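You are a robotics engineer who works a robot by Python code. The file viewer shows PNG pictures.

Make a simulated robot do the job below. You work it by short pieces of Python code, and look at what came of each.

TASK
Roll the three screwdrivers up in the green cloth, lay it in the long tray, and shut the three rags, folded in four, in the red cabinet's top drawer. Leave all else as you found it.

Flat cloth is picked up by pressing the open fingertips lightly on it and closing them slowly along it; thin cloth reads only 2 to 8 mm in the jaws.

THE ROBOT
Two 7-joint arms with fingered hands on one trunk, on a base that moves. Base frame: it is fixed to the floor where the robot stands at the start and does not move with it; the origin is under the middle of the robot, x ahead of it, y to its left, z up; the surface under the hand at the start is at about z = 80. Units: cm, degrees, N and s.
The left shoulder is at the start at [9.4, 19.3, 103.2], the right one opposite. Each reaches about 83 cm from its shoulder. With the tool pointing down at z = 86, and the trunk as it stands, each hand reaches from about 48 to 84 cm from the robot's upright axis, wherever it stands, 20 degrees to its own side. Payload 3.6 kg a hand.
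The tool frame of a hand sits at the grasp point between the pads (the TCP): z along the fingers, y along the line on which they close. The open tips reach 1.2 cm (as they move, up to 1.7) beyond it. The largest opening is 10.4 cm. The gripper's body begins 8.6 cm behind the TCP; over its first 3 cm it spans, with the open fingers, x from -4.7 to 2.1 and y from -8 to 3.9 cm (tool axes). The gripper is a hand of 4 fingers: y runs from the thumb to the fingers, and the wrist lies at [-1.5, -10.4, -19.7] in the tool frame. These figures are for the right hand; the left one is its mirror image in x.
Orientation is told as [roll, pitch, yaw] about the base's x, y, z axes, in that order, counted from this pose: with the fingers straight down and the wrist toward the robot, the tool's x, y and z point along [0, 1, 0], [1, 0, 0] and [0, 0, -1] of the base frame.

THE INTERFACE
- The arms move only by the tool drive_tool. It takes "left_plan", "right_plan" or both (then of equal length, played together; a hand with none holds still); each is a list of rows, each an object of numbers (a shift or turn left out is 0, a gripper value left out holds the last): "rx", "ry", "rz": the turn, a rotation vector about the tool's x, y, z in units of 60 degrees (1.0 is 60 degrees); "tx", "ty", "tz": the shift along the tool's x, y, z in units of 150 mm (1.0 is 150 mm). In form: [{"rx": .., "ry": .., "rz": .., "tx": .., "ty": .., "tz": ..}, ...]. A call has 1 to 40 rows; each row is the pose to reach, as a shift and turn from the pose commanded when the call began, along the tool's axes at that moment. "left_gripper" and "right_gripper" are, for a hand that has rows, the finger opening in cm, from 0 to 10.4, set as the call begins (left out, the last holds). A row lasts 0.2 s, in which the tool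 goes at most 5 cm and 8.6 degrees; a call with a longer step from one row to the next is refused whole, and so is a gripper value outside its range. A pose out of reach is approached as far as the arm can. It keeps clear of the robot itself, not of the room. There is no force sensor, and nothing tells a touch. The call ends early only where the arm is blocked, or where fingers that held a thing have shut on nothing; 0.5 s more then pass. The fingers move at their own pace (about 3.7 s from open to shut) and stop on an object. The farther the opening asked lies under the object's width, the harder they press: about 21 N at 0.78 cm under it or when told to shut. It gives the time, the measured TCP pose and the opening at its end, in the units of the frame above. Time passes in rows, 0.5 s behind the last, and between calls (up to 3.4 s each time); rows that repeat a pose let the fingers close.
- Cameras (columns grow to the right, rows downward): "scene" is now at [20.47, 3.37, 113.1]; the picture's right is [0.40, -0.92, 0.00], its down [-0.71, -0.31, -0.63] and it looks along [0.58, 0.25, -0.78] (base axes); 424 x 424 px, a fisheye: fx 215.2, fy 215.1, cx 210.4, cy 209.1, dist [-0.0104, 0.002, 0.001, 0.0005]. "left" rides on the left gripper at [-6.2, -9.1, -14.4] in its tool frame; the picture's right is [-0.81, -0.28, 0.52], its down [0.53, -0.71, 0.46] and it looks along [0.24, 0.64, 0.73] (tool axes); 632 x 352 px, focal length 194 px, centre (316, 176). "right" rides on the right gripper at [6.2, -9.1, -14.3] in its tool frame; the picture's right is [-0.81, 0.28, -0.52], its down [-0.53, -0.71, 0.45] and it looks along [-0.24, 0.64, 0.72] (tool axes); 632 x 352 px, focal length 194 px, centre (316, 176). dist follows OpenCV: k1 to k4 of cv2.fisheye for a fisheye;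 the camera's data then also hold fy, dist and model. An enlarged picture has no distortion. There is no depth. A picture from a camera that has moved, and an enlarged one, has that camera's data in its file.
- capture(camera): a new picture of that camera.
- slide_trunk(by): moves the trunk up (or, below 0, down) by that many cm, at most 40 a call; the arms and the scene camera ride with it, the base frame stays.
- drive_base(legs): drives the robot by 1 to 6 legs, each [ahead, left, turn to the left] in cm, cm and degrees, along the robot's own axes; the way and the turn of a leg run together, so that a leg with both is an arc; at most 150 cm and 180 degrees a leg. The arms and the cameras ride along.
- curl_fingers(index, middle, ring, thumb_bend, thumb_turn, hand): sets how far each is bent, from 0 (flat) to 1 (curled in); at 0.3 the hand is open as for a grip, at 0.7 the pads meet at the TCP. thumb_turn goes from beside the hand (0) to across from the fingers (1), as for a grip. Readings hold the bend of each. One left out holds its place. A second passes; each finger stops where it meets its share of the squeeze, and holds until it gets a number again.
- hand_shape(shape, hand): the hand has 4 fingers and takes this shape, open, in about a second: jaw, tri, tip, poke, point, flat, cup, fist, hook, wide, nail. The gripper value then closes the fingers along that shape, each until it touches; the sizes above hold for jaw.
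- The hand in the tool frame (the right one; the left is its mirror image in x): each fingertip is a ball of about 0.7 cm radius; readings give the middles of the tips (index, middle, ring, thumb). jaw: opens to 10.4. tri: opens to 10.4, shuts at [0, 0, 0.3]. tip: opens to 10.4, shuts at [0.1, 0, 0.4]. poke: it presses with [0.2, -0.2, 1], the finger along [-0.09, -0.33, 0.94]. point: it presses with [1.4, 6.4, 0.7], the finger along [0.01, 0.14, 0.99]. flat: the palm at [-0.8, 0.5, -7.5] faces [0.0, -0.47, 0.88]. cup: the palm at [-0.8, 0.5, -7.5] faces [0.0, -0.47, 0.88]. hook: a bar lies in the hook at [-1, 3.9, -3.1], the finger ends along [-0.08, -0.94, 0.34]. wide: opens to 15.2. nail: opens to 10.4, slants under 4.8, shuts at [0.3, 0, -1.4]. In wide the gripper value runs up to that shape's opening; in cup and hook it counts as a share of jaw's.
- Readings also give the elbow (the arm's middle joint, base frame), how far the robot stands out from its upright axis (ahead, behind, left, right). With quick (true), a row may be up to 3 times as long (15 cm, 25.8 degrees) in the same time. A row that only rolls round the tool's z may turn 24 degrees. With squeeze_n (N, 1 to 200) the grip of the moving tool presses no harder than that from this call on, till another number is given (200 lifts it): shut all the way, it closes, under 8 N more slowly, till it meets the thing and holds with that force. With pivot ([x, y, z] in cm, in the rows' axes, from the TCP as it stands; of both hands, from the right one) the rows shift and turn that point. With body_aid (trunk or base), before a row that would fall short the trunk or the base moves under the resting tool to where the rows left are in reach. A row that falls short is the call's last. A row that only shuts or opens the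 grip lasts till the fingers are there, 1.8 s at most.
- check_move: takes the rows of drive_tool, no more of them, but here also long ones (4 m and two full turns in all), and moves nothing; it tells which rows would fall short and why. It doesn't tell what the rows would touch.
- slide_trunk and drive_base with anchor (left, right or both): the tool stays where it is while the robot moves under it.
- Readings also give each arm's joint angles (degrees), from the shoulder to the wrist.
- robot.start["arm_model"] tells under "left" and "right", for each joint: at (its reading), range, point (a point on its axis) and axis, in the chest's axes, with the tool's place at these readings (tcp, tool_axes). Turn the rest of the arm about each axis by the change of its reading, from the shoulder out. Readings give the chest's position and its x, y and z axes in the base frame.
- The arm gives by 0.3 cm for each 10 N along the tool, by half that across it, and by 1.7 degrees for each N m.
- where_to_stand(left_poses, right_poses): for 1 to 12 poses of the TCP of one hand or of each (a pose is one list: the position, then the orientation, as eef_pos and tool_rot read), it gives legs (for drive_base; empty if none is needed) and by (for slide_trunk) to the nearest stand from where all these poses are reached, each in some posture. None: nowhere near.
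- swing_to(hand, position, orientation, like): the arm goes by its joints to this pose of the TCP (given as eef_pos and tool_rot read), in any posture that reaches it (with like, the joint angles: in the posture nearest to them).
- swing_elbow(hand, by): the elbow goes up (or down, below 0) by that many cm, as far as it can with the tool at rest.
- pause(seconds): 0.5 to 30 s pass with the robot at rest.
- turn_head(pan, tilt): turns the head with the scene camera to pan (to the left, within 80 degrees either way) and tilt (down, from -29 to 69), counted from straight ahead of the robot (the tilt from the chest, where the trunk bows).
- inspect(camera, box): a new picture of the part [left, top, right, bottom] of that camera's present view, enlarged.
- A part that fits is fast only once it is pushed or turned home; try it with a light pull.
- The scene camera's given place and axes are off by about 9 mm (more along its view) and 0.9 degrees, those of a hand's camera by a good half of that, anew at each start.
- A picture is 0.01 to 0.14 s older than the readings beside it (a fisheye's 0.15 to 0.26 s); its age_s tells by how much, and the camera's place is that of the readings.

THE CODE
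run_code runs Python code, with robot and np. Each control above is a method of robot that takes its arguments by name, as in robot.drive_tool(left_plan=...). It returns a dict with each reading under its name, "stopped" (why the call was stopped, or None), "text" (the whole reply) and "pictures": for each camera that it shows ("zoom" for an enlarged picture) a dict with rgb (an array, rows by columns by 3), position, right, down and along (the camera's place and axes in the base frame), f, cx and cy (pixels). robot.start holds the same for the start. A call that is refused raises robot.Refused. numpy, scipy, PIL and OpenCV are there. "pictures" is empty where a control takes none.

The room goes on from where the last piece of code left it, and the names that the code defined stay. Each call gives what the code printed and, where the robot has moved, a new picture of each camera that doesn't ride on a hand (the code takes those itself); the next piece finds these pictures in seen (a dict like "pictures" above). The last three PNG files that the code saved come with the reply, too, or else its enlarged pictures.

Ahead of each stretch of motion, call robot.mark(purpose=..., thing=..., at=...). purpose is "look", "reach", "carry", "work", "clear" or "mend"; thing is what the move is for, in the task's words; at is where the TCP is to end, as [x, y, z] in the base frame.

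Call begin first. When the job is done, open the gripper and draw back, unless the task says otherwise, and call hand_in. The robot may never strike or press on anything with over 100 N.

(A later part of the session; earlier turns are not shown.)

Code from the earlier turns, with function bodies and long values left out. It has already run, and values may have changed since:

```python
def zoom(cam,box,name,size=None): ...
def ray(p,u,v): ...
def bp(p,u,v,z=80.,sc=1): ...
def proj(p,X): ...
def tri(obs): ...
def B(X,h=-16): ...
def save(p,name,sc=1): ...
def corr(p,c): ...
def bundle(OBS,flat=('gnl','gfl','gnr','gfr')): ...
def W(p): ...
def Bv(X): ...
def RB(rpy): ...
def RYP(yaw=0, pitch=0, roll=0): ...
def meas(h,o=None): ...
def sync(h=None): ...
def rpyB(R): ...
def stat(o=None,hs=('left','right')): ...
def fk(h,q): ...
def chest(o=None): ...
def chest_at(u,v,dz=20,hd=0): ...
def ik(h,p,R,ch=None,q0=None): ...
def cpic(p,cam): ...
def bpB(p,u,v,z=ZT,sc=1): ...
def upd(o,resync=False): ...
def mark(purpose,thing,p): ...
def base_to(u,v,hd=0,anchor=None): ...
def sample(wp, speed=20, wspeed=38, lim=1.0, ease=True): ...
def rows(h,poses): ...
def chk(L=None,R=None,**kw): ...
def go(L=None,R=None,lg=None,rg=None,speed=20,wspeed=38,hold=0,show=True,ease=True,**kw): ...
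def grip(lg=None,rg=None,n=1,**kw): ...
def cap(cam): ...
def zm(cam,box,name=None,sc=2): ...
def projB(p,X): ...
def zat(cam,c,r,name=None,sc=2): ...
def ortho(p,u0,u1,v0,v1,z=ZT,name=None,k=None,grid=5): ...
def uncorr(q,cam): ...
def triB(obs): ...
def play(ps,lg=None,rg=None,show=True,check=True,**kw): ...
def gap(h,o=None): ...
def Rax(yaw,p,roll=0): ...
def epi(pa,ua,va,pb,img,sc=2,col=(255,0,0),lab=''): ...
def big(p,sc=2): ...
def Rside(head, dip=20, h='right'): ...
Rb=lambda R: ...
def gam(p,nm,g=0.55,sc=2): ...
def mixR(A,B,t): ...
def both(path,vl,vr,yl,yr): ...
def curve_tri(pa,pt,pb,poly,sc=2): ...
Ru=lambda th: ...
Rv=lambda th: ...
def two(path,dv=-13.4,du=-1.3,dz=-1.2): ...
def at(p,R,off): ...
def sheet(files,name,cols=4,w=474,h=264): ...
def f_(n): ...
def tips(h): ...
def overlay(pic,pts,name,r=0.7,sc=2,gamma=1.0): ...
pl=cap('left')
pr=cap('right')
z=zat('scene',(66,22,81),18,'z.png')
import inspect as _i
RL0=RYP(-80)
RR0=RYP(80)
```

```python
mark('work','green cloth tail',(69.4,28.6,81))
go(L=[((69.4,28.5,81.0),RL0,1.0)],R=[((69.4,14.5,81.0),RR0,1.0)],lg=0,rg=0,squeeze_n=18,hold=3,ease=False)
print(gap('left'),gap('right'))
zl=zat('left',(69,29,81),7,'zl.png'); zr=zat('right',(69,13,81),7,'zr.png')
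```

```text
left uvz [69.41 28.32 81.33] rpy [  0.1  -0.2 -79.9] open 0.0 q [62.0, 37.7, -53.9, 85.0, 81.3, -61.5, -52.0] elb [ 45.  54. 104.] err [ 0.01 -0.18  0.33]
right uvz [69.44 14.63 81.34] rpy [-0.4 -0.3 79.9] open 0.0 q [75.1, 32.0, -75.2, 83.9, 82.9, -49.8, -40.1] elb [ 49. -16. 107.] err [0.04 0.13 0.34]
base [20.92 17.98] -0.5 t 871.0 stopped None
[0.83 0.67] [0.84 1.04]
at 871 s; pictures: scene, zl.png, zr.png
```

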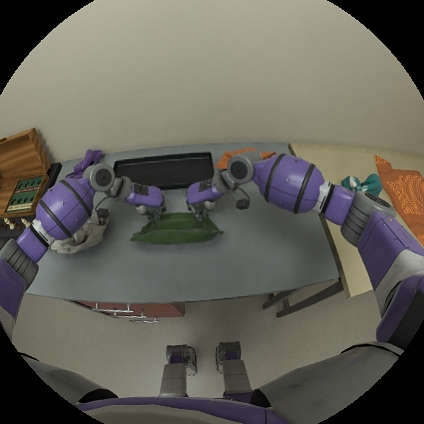

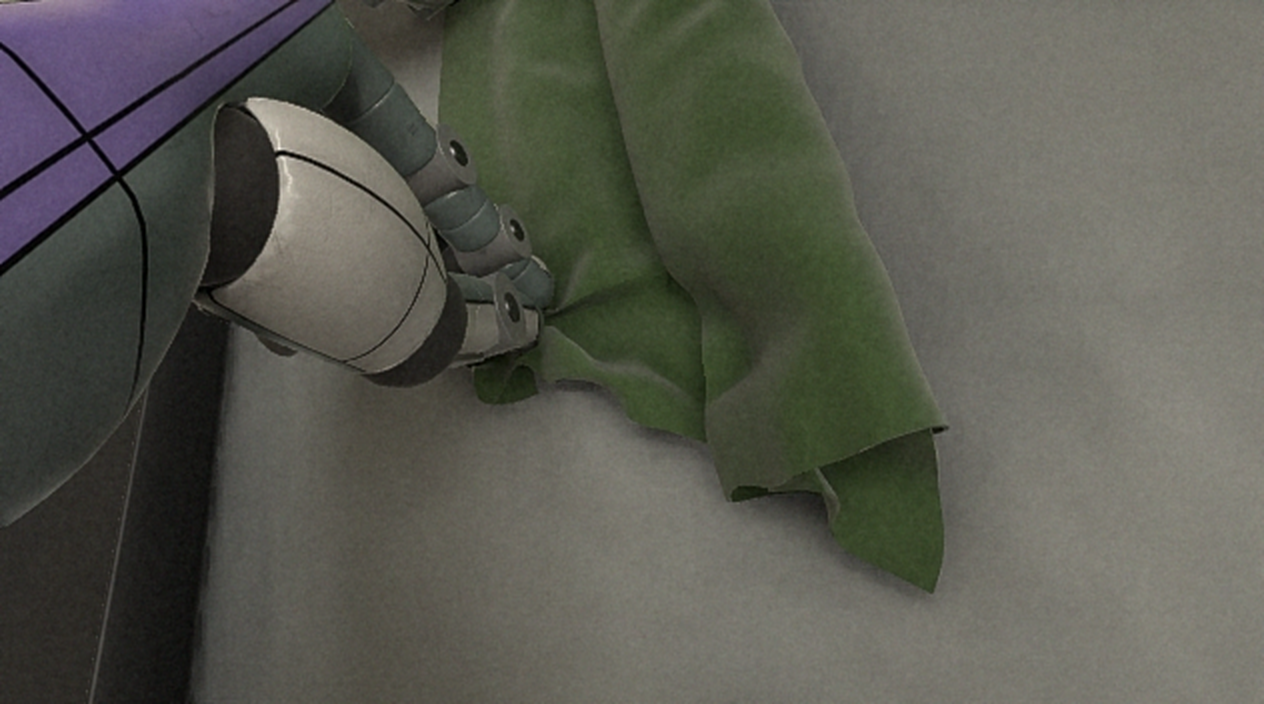

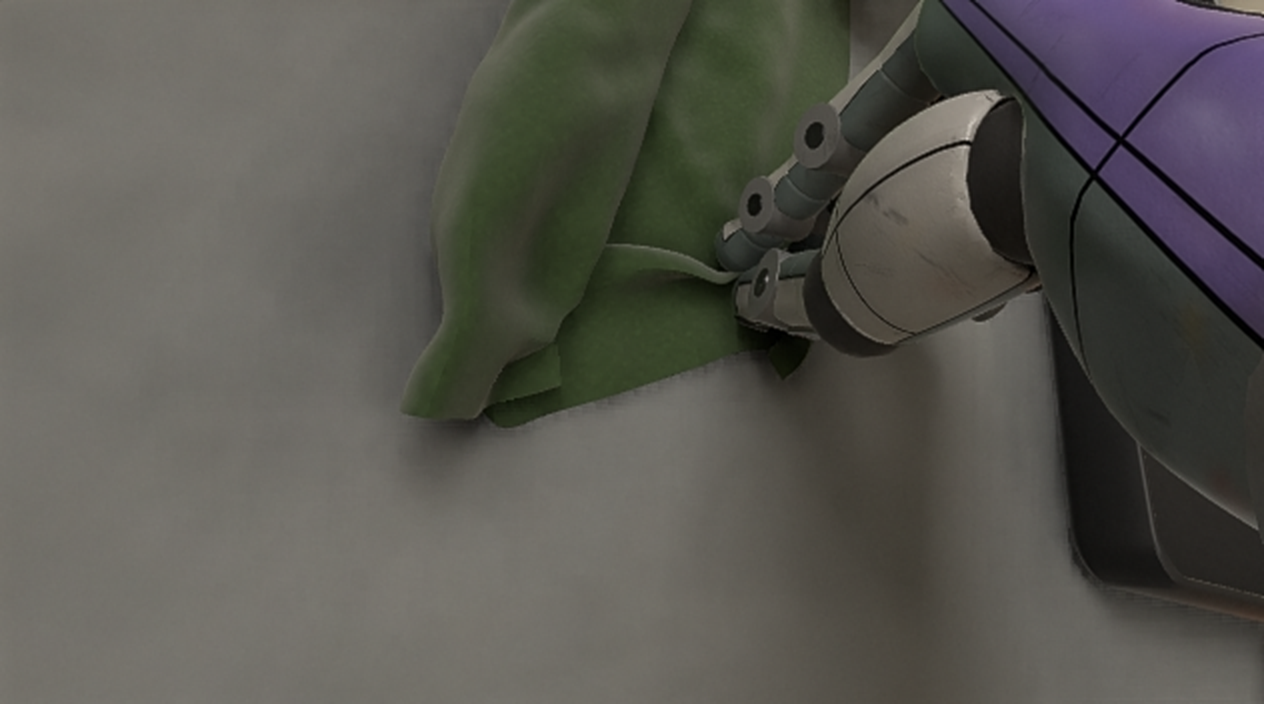

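```python
mark('work','green cloth tail',(64.5,29,85.6))
go(L=[((68.6,28.6,83),Rv(-8)@RL0),((66.8,28.8,85),Rv(-22)@RL0),((64.5,29,85.8),Rv(-38)@RL0)],
   R=[((68.6,14.4,83),Rv(-8)@RR0),((66.8,14.2,85),Rv(-22)@RR0),((64.5,14,85.8),Rv(-38)@RR0)],speed=8)
print(gap('left'),gap('right'))
z=zat('scene',(65,22,83),15,'z.png');zl=zat('left',(65,25,83),9,'zl.png'); zr=zat('right',(65,17,83),9,'zr.png')
```

```text
left uvz [64.52 28.95 85.84] rpy [ 37.6  -6.3 -82.1] open 0.0 q [35.5, 54.8, -46.2, 122.7, 35.6, -32.3, -34.6] elb [ 33.  61. 104.] err [ 0.02 -0.05  0.04]
right uvz [64.49 14.   85.85] rpy [-37.6  -6.2  81.9] open 0.0 q [55.2, 46.6, -70.6, 121.9, 15.0, -39.2, -8.8] elb [ 40. -23. 104.] err [-0.01 -0.    0.05]
base [20.92 17.98] -0.5 t 873.3 stopped None
[0.78 0.5 ] [0.79 0.99]
at 873 s; pictures: scene, z.png, zl.png, zr.png
```

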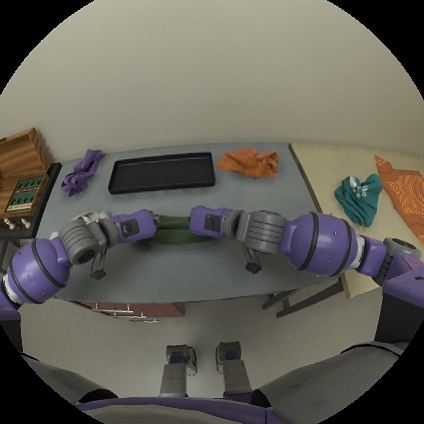

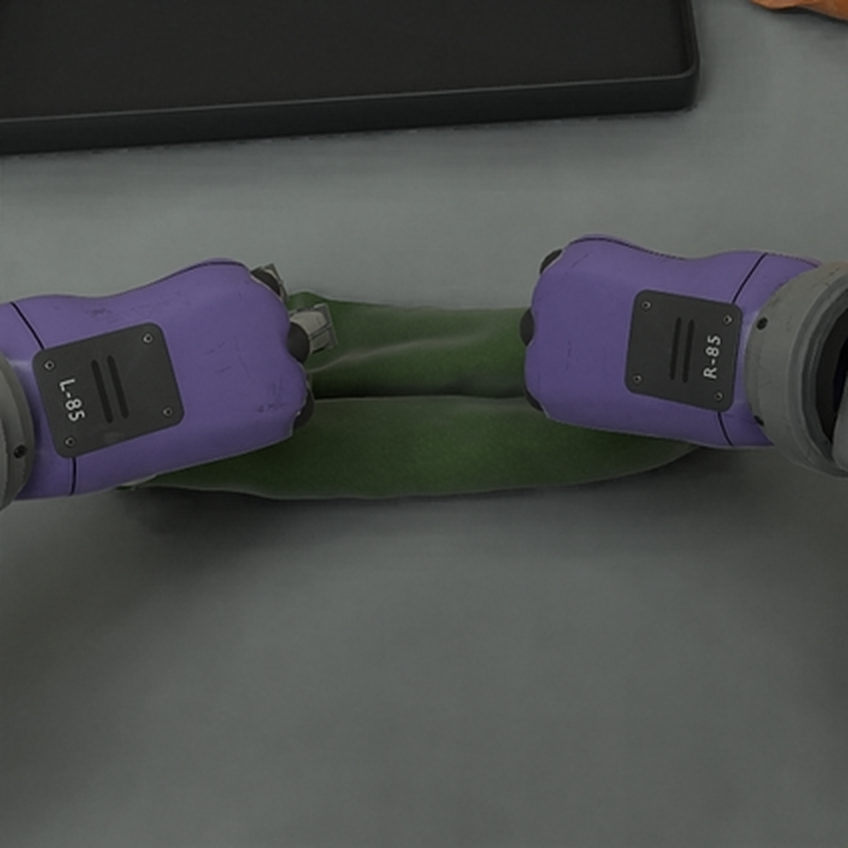

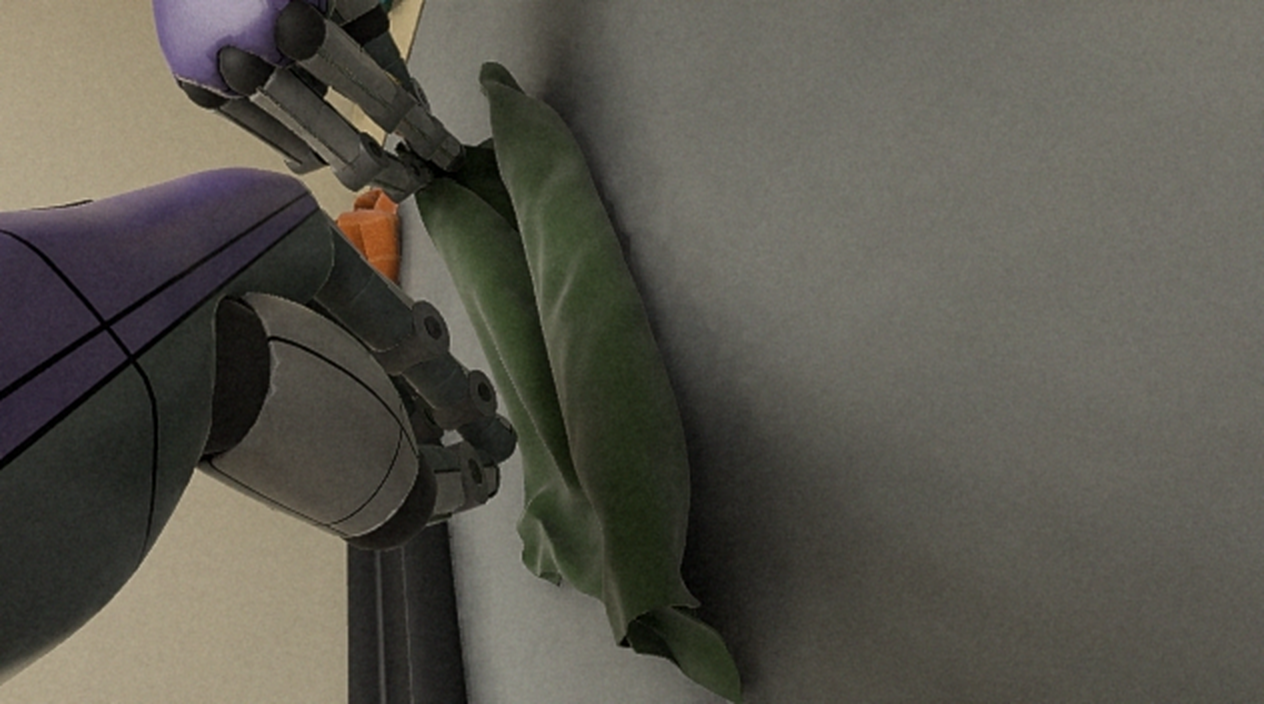

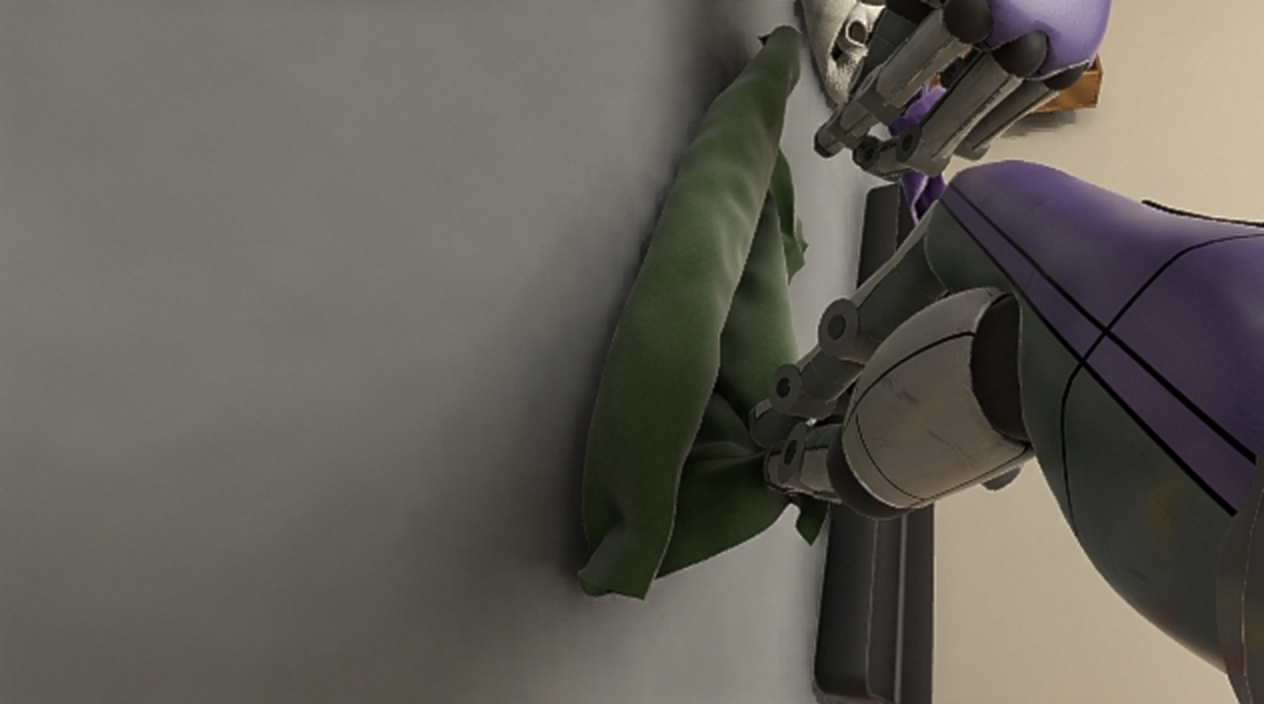

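```python
zl=zat('left',(67,28,81),7,'zl.png'); gam(zl,'zl.png',0.7)
zs=zat('scene',(67,27,81),8,'z.png')
ortho(zl,56,76,14,40,z=80.4,name='o2.png',grid=2)
```

```text
at 873 s; pictures: zl.png, z.png, o2.png
```

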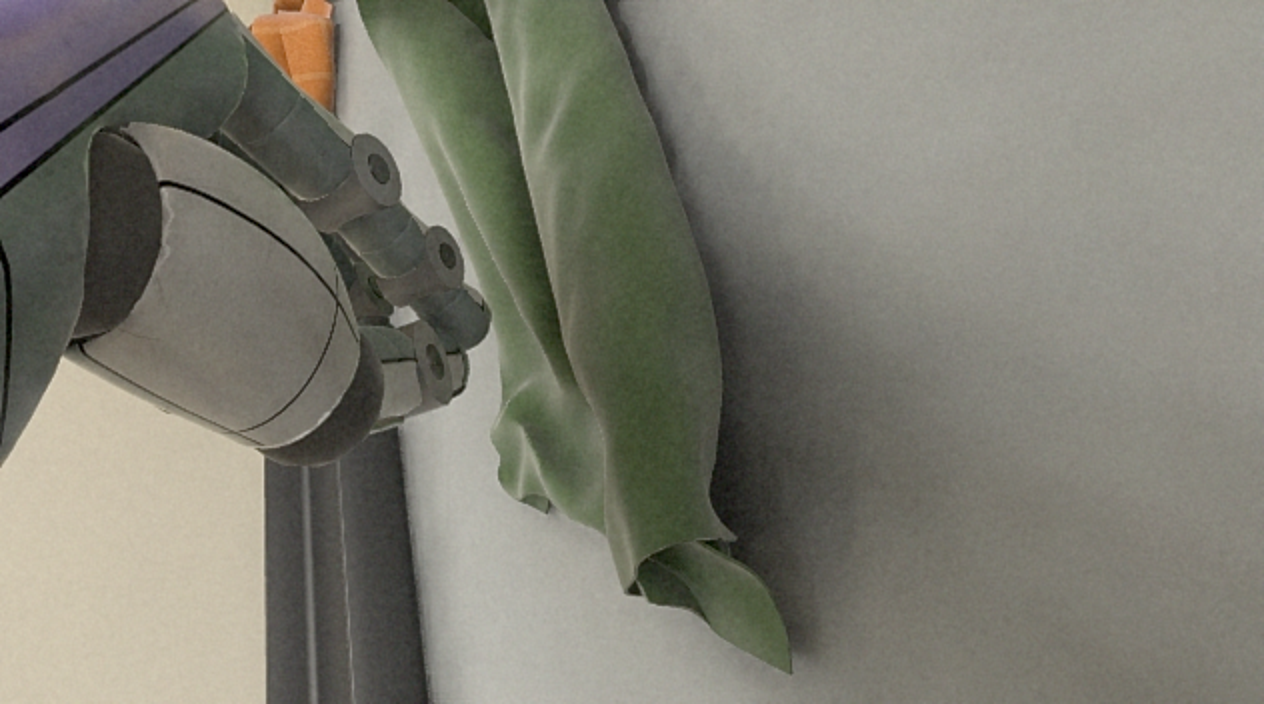

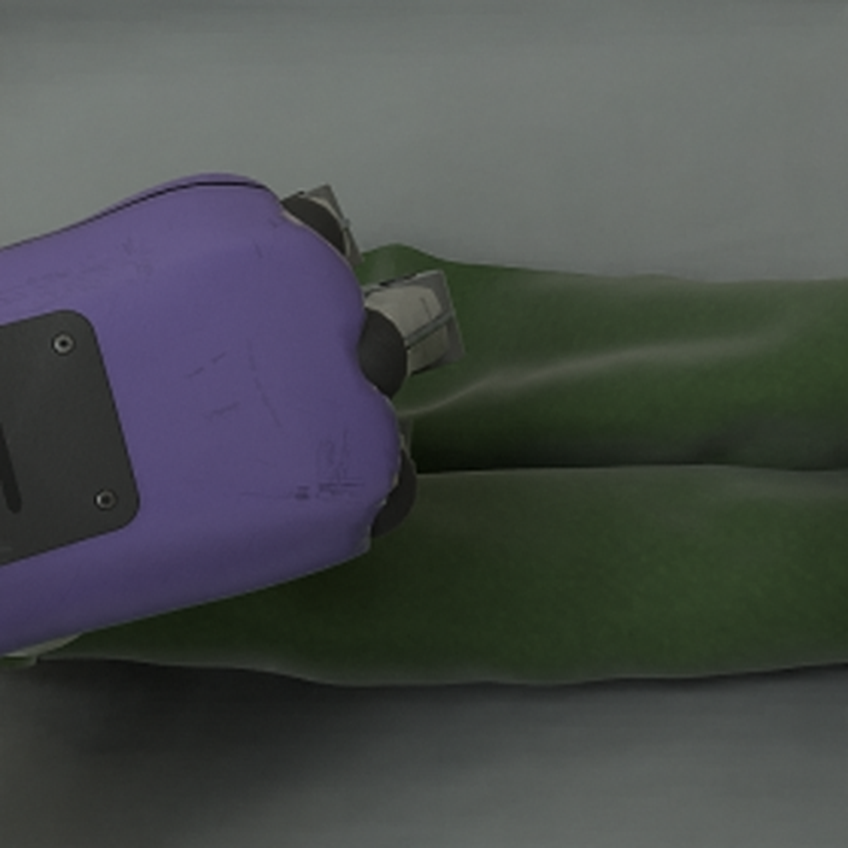

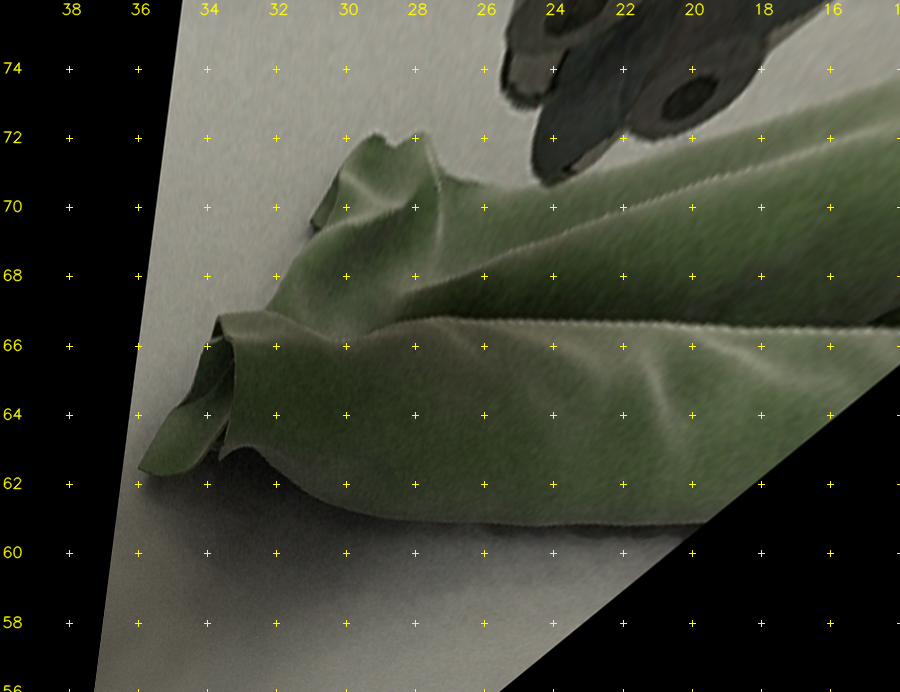

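```python
mark('mend','green cloth tail',(69.2,28.6,81))
go(L=[((67.5,28.8,85),Rv(-15)@RL0),((69.2,28.6,83.2),RL0)],lg=3.2,speed=8,hold=1)
go(L=[((69.2,28.4,80.95),RL0)],speed=6)
print(tips('left'))
zl=zat('left',(69,29,81),6,'zl.png'); gam(zl,'zl.png',0.7)
```

```text
left uvz [69.22 28.57 83.28] rpy [  0.   -0.3 -80.1] open 3.1 q [63.7, 39.8, -54.5, 88.4, 82.5, -62.5, -49.6] elb [ 45.  55. 105.] err [ 0.02 -0.03  0.08]
base [20.92 17.98] -0.5 t 875.2 stopped None
left uvz [69.19 28.33 81.29] rpy [  0.2  -0.2 -80. ] open 3.13 q [62.3, 38.3, -54.9, 85.7, 81.6, -60.7, -51.7] elb [ 44.  54. 104.] err [-0.01 -0.07  0.34]
base [20.92 17.98] -0.5 t 876.2 stopped None
[[68.7  25.91 80.94]
 [70.37 26.2  80.92]
 [71.57 29.46 86.77]
 [68.84 30.75 80.97]]
at 876 s; pictures: scene, zl.png
```

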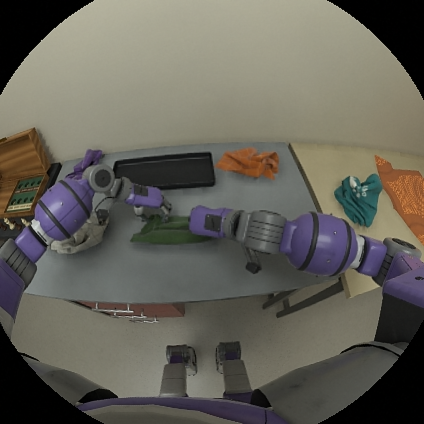

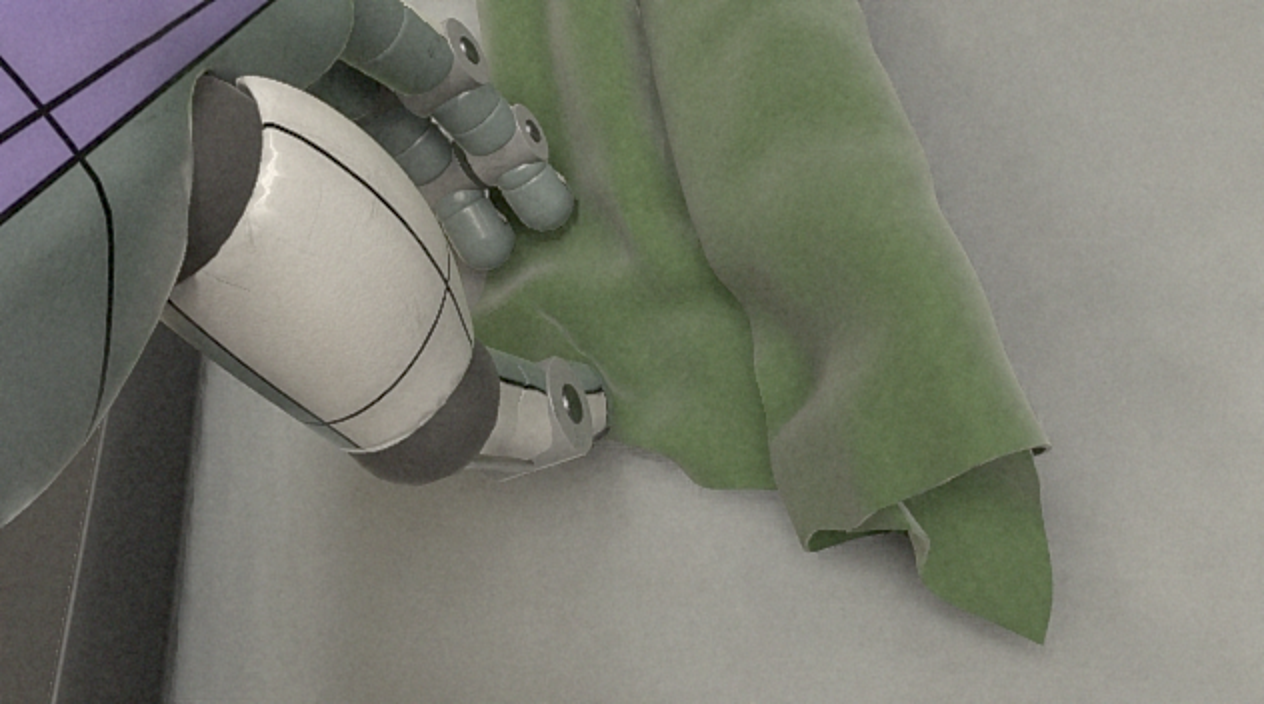

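```python
grip(lg=0,squeeze_n=20,n=6)
print(gap('left'))
zl=zat('left',(69,29,81),6,'zl.png'); gam(zl,'zl.png',0.7)
```

```text
left uvz [69.24 28.17 81.37] rpy [  0.1  -0.2 -80.2] open 0.0 q [62.5, 38.2, -55.0, 85.7, 81.7, -60.9, -51.6] elb [ 45.  54. 104.] err [ 0.04 -0.23  0.42]
base [20.92 17.98] -0.5 t 879.5 stopped None
[0.39 0.43]
at 880 s; pictures: scene, zl.png
```

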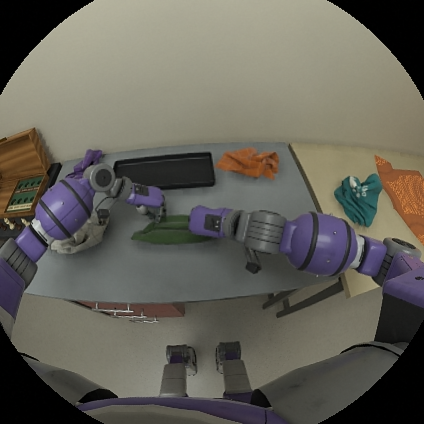

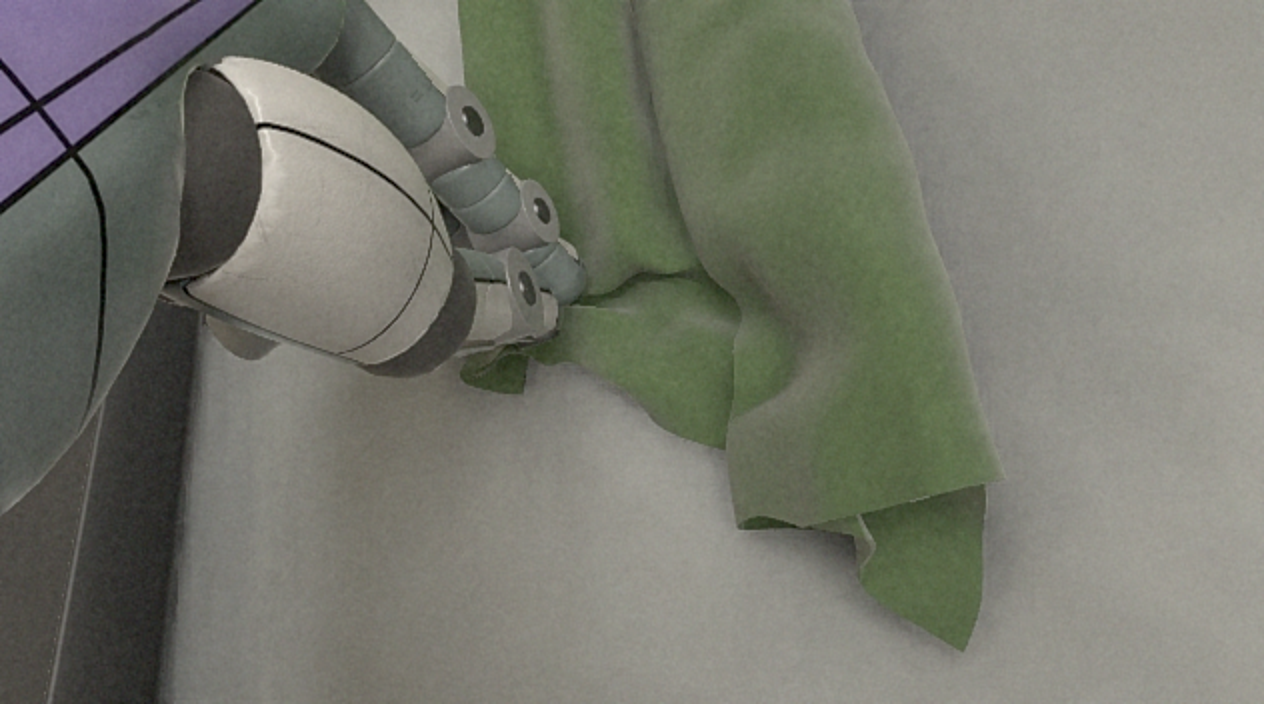

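```python
go(L=[((68.5,28.5,83.2),Rv(-6)@RL0)],speed=5)
print(gap('left')); print(tips('left'))
zl=zat('left',(68,29,82),6,'zl.png'); gam(zl,'zl.png',0.7)
zr=zat('right',(68,27,82),7,'zr.png'); gam(zr,'zr.png',0.7)
```

```text
left uvz [68.54 28.46 83.22] rpy [  5.9  -1.2 -80.1] open 0.0 q [60.1, 42.7, -54.0, 95.4, 77.1, -57.1, -47.8] elb [ 43.  56. 105.] err [ 0.04 -0.04  0.02]
base [20.92 17.98] -0.5 t 880.8 stopped None
[0.27 0.31]
[[67.93 28.24 82.81]
 [69.5  28.47 82.88]
 [70.25 29.3  89.97]
 [68.65 28.64 82.93]]
at 881 s; pictures: scene, zl.png, zr.png
```

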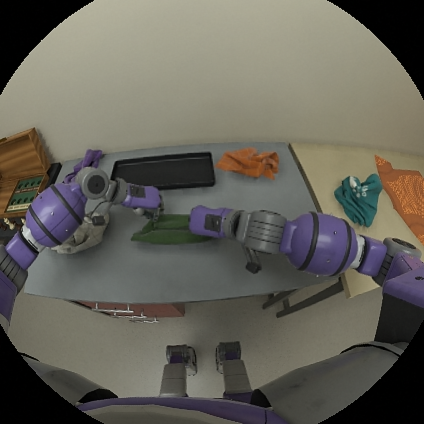

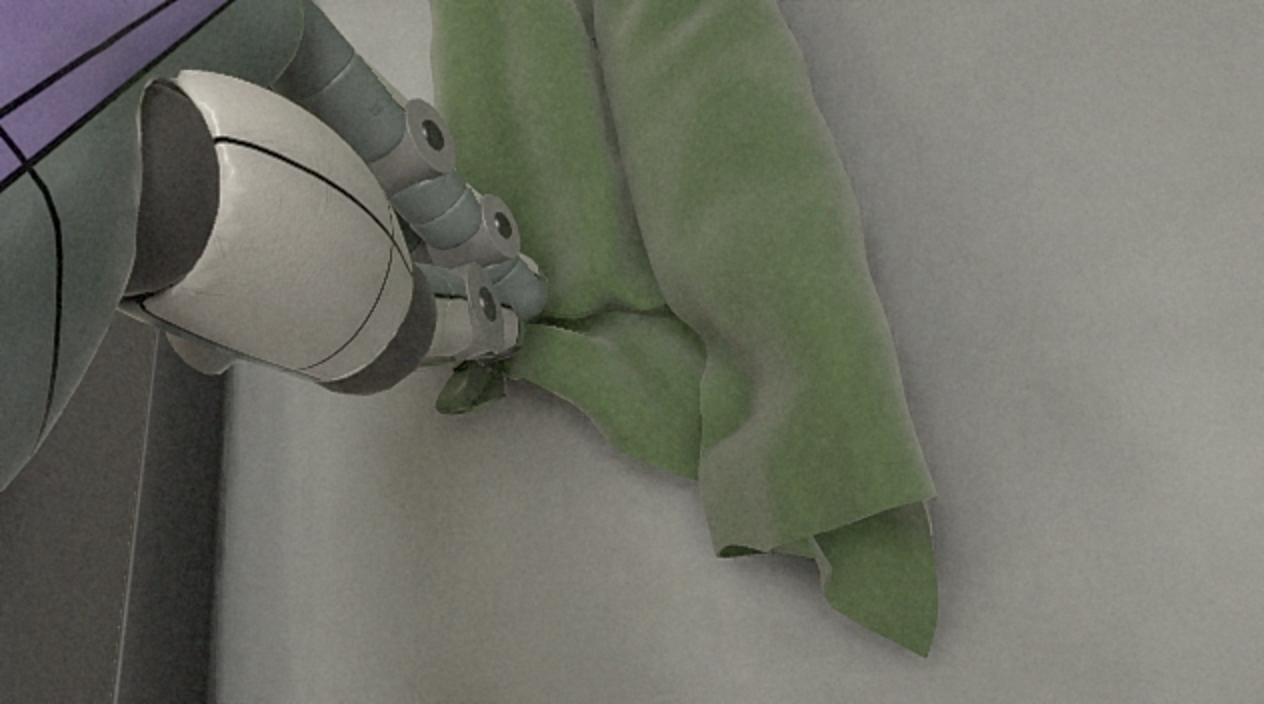

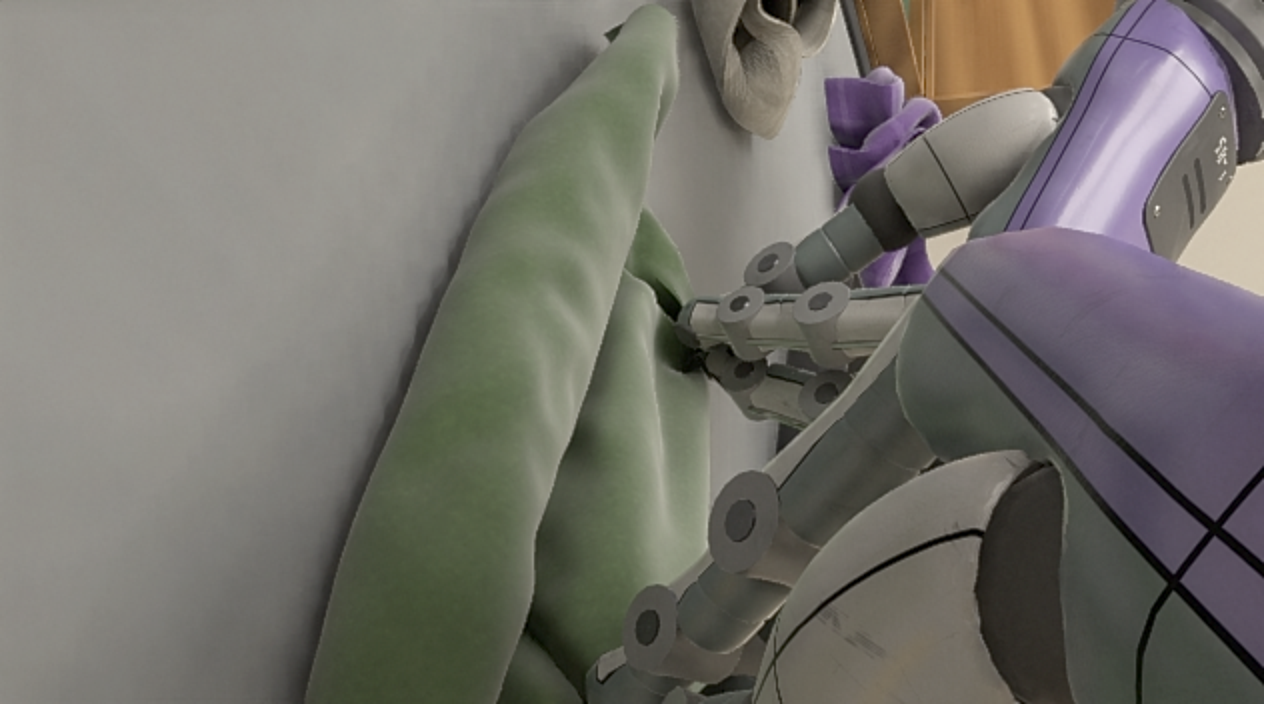

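```python
mark('work','green cloth tail',(61.5,28.6,84.6))
go(L=[((66.8,28.6,85),Rv(-22)@RL0),((64.3,28.7,85.7),Rv(-40)@RL0),((61.6,28.7,85.0),Rv(-55)@RL0)],
   R=[((64.5,14,85.8),Rv(-38)@RR0),((64.2,14,85.7),Rv(-42)@RR0),((61.6,14,85.0),Rv(-55)@RR0)],speed=7)
print(gap('left'),gap('right'))
zl=zat('left',(63,25,83),9,'zl.png'); zr=zat('right',(63,17,83),9,'zr.png'); gam(zl,'zl.png',0.7); gam(zr,'zr.png',0.7)
z=zat('scene',(63,22,83),15,'z.png')
```

```text
left uvz [61.61 28.67 85.05] rpy [ 54.5  -8.3 -84.3] open 0.0 q [12.9, 49.9, -35.7, 124.6, 4.0, -18.0, -30.4] elb [ 25.  60. 102.] err [ 0.01 -0.03  0.05]
right uvz [61.61 13.97 85.01] rpy [-54.6  -8.3  84.3] open 0.0 q [32.9, 45.1, -61.6, 123.6, -20.9, -31.2, -3.9] elb [ 32. -22. 100.] err [ 0.01 -0.03  0.01]
base [20.93 17.99] -0.5 t 882.9 stopped None
[0.63 0.61] [0.79 0.99]
at 884 s; pictures: scene, zl.png, zr.png, z.png
```

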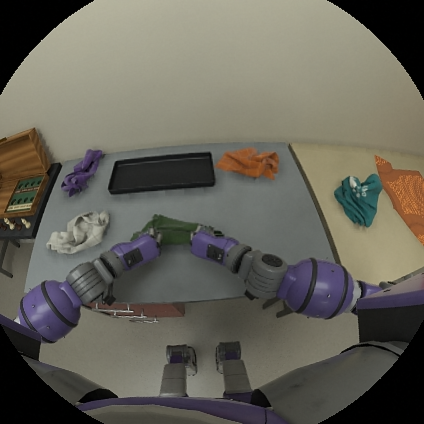

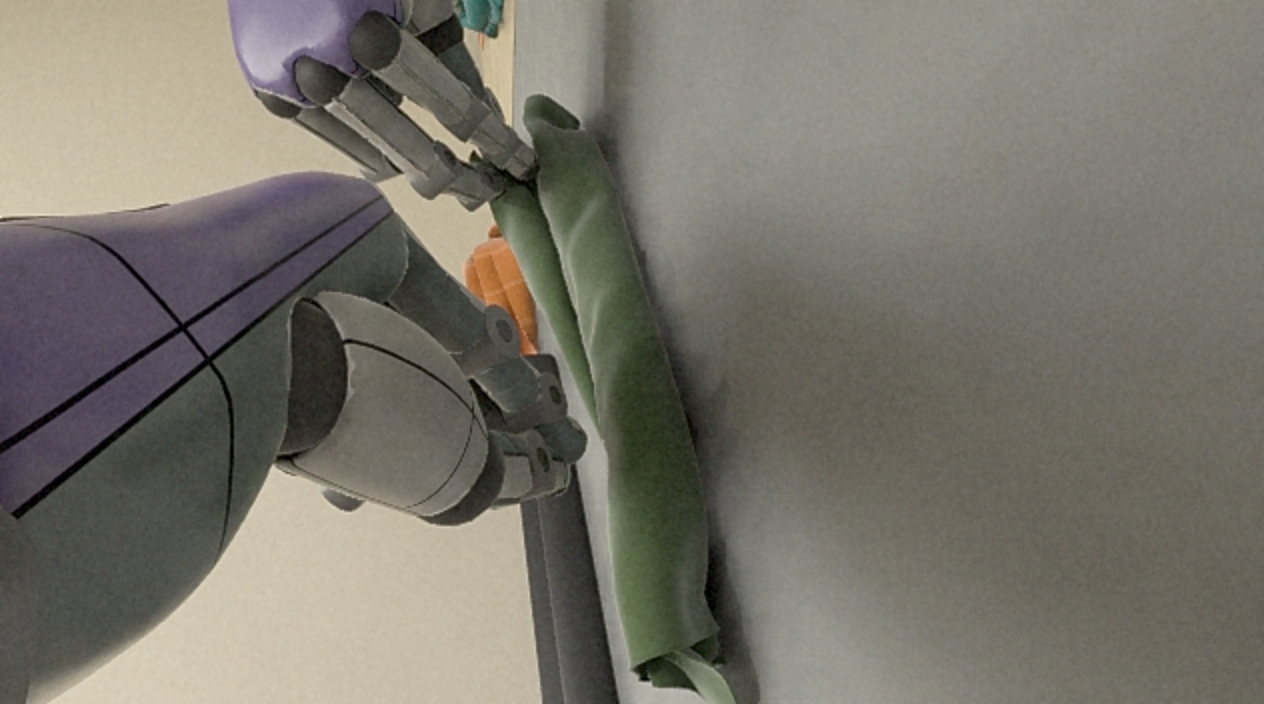

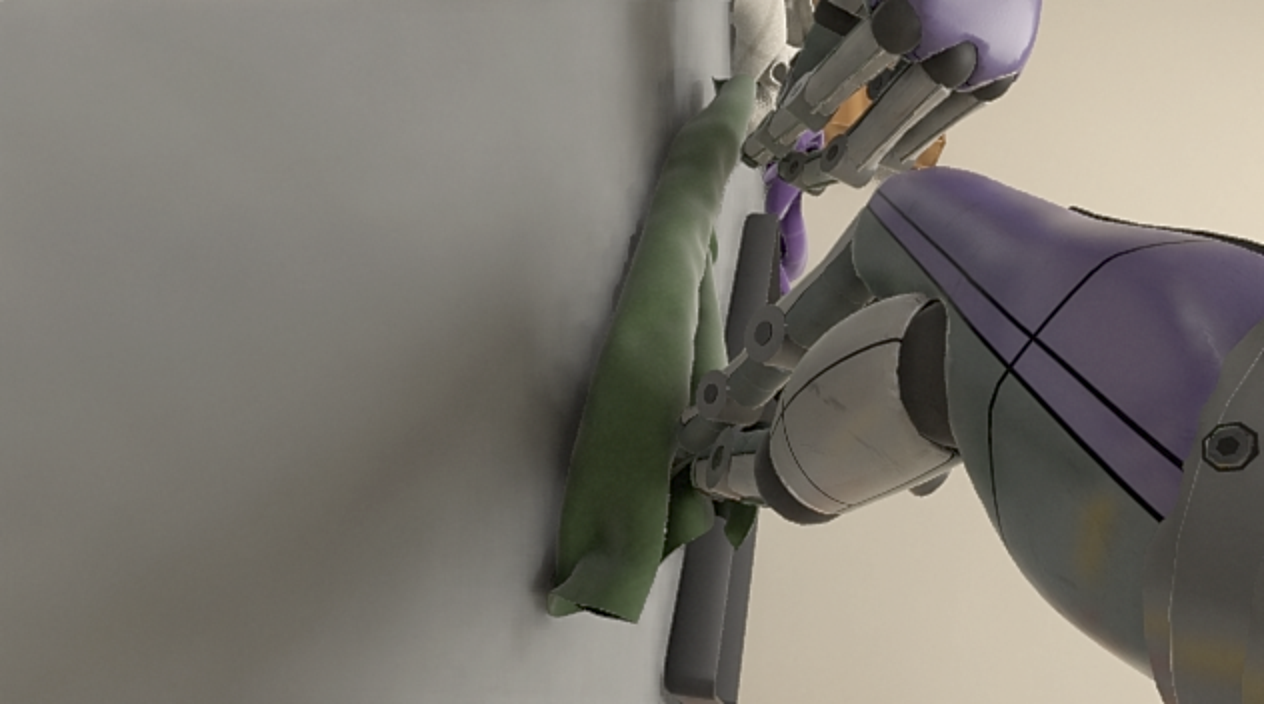

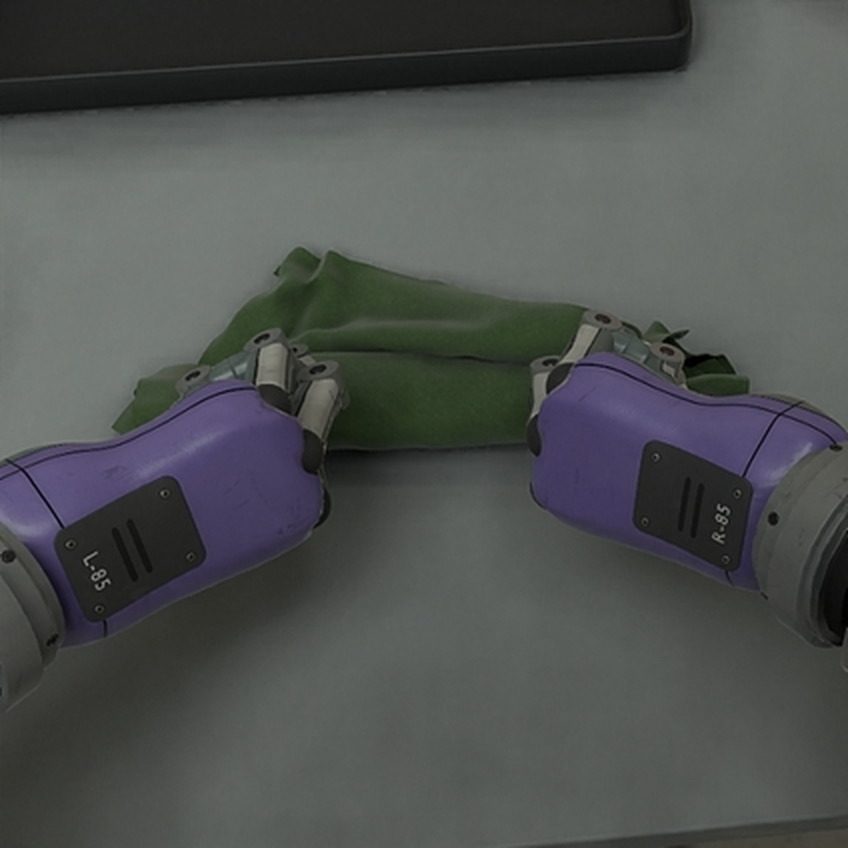

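```python
mark('mend','green cloth tail',(68,26,86.5))
go(L=[((64,29,87.5),Rv(-30)@RYP(-65)),((68,26.5,87),RYP(-34))],lg=3.6,speed=12)
zl=zat('left',(67,24,82),7,'zl.png'); gam(zl,'zl.png',0.7)
z=zat('scene',(66,22,82),10,'z.png'); gam(z,'z.png',0.7)
print(tips('left'))
```

```text
left uvz [67.99 26.47 87.08] rpy [  0.   -0.2 -33.8] open 3.45 q [44.0, 31.3, -34.3, 113.9, 34.2, -74.3, 10.2] elb [39. 52. 99.] err [-0.01 -0.03  0.08]
base [20.92 17.98] -0.5 t 886.9 stopped None
[[69.54 24.34 86.75]
 [70.53 25.81 86.7 ]
 [68.76 28.92 92.65]
 [65.81 27.89 86.8 ]]
at 889 s; pictures: scene, zl.png, z.png
```

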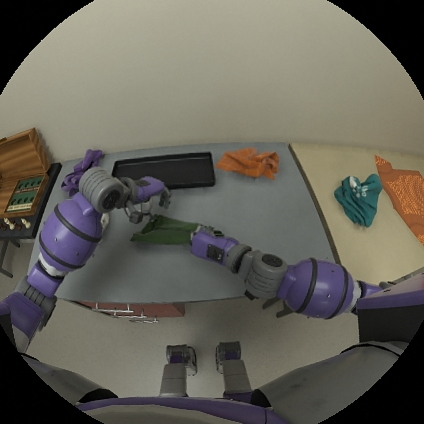

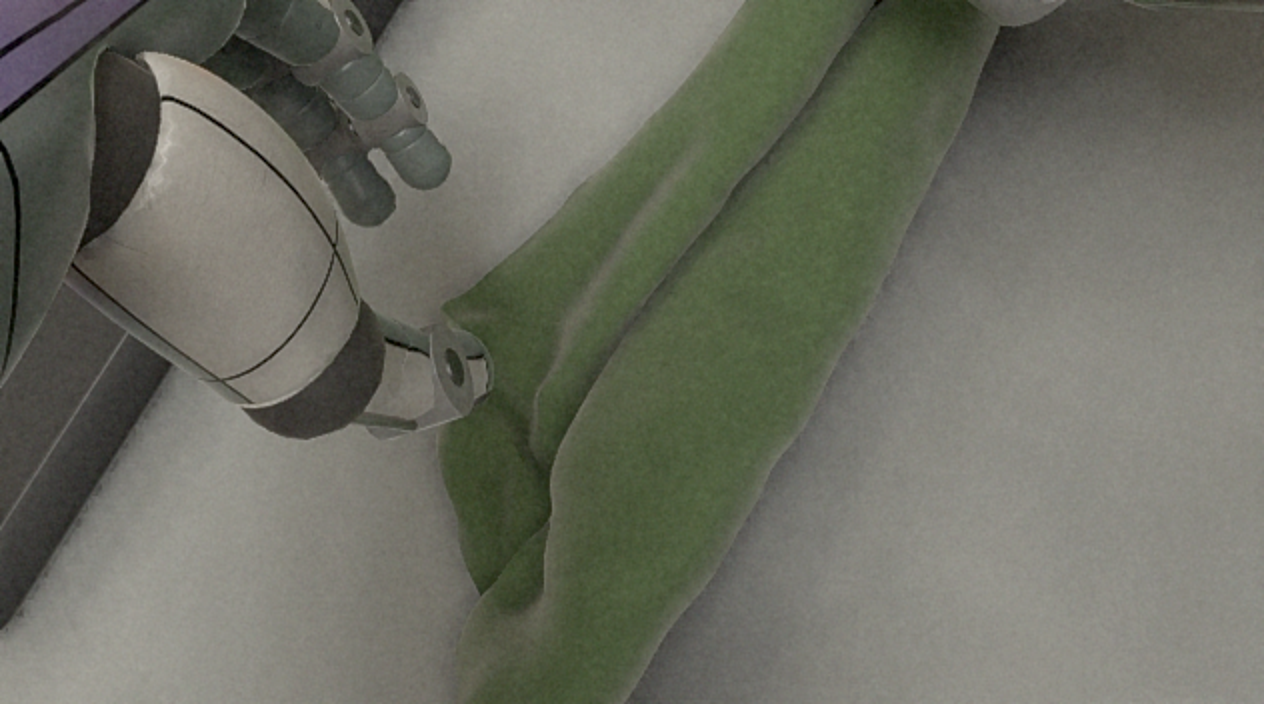

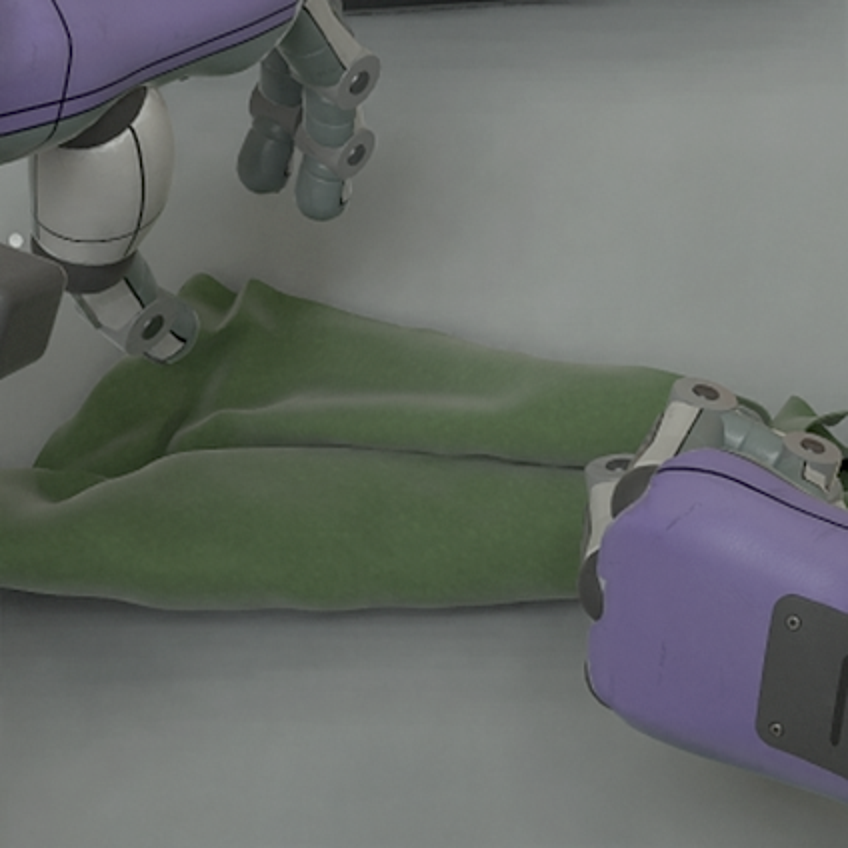

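```python
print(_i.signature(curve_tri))
poly=[(445,305),(480,280),(530,240),(590,182),(650,120),(700,60),(745,2)]
for pt in [(255,280),(300,297),(350,315),(400,328),(450,336),(530,354),(600,365)]:
    print(pt, curve_tri(z,pt,zl,poly))
print(triB([(z,252,280,2),(zl,445,305,2)]))
poly2=[(552,490),(565,430),(600,370),(650,300),(735,190),(800,115),(870,10)]
for pt in [(200,452),(300,447),(400,450),(500,460)]:
    print(pt, curve_tri(z,pt,zl,poly2))
zr=zat('right',(66,23,82),6,'zr.png'); gam(zr,'zr.png',0.7)
```

```text
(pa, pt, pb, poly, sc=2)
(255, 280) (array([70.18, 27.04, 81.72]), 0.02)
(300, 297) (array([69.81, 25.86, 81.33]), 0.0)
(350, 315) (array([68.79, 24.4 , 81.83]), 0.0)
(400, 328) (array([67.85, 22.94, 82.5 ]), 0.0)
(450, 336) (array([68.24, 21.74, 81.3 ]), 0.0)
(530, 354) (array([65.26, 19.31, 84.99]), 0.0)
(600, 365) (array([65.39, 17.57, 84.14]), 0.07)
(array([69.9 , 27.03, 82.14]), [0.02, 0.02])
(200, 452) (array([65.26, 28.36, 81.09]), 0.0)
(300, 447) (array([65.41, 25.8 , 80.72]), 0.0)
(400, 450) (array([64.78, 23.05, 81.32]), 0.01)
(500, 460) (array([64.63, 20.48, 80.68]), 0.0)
at 893 s; pictures: zr.png
```

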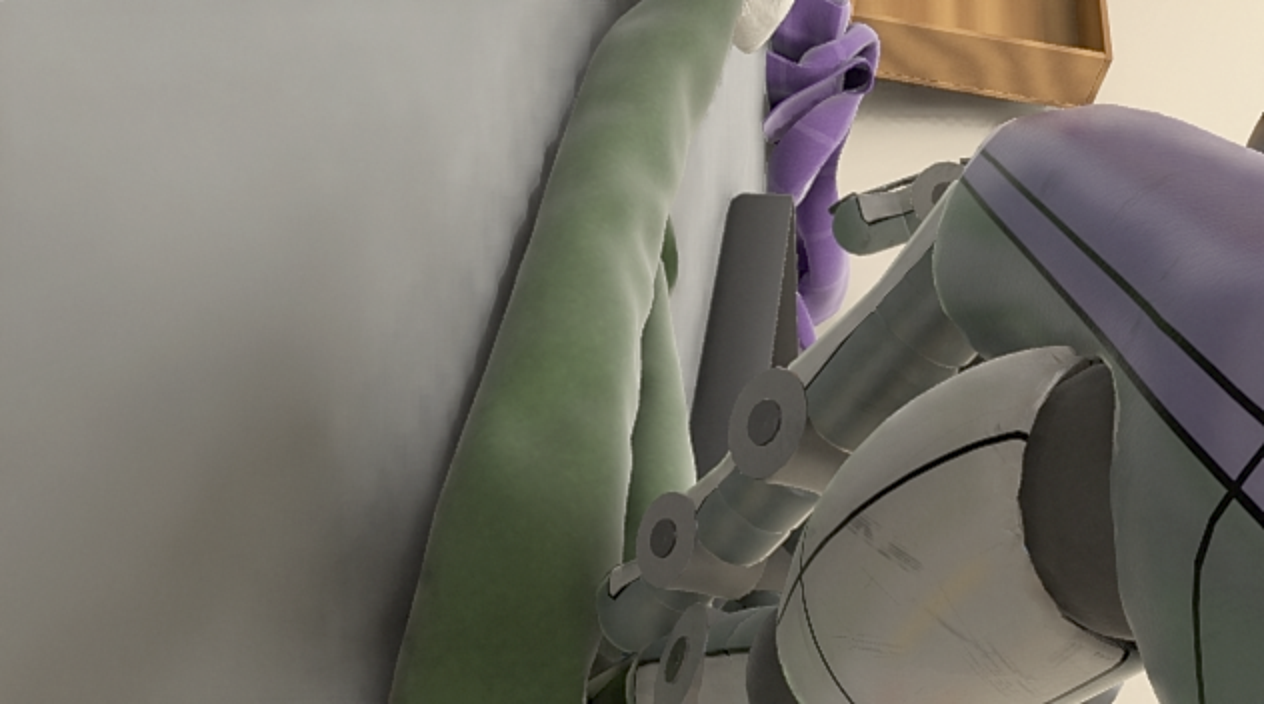

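```python
RLe=RYP(-34,8)
print(chk(L=[((68.7,24.9,84),RLe),((68.7,24.9,81.45),RLe)]))
go(L=[((68.8,24.9,84),RLe),((68.8,24.9,81.5),RLe,6)],speed=10)
print(tips('left'))
zl=zat('left',(68,25,81.5),5,'zl.png'); gam(zl,'zl.png',0.7)
z=zat('scene',(67,24,82),7,'z.png'); gam(z,'z.png',0.7)
```

```text
3 rows: every row is in reach
left fingertips at the last pose, as now bent (base frame): [[73.8, 2.5, 80.7], [75.1, 3.7, 80.7], [74.9, 6.5, 87.1], [71.2, 7.0, 81.5]]
every row is in reach
left fingertips at the last pose, as now bent (base frame): [[73.8, 2.5, 80.7], [75.1, 3.7, 80.7], [74.9, 6.5, 87.1], [71.2, 7.0, 81.5]]
left uvz [68.84 24.87 81.58] rpy [ -0.2   7.8 -34. ] open 3.48 q [47.6, 25.0, -39.7, 100.6, 32.1, -74.9, 8.1] elb [41. 48. 98.] err [ 0.04 -0.03  0.08]
base [20.92 17.98] -0.5 t 894.0 stopped None
[[70.33 22.78 80.91]
 [71.32 24.24 80.85]
 [70.28 26.9  87.19]
 [66.66 26.3  81.67]]
at 894 s; pictures: scene, zl.png, z.png
```

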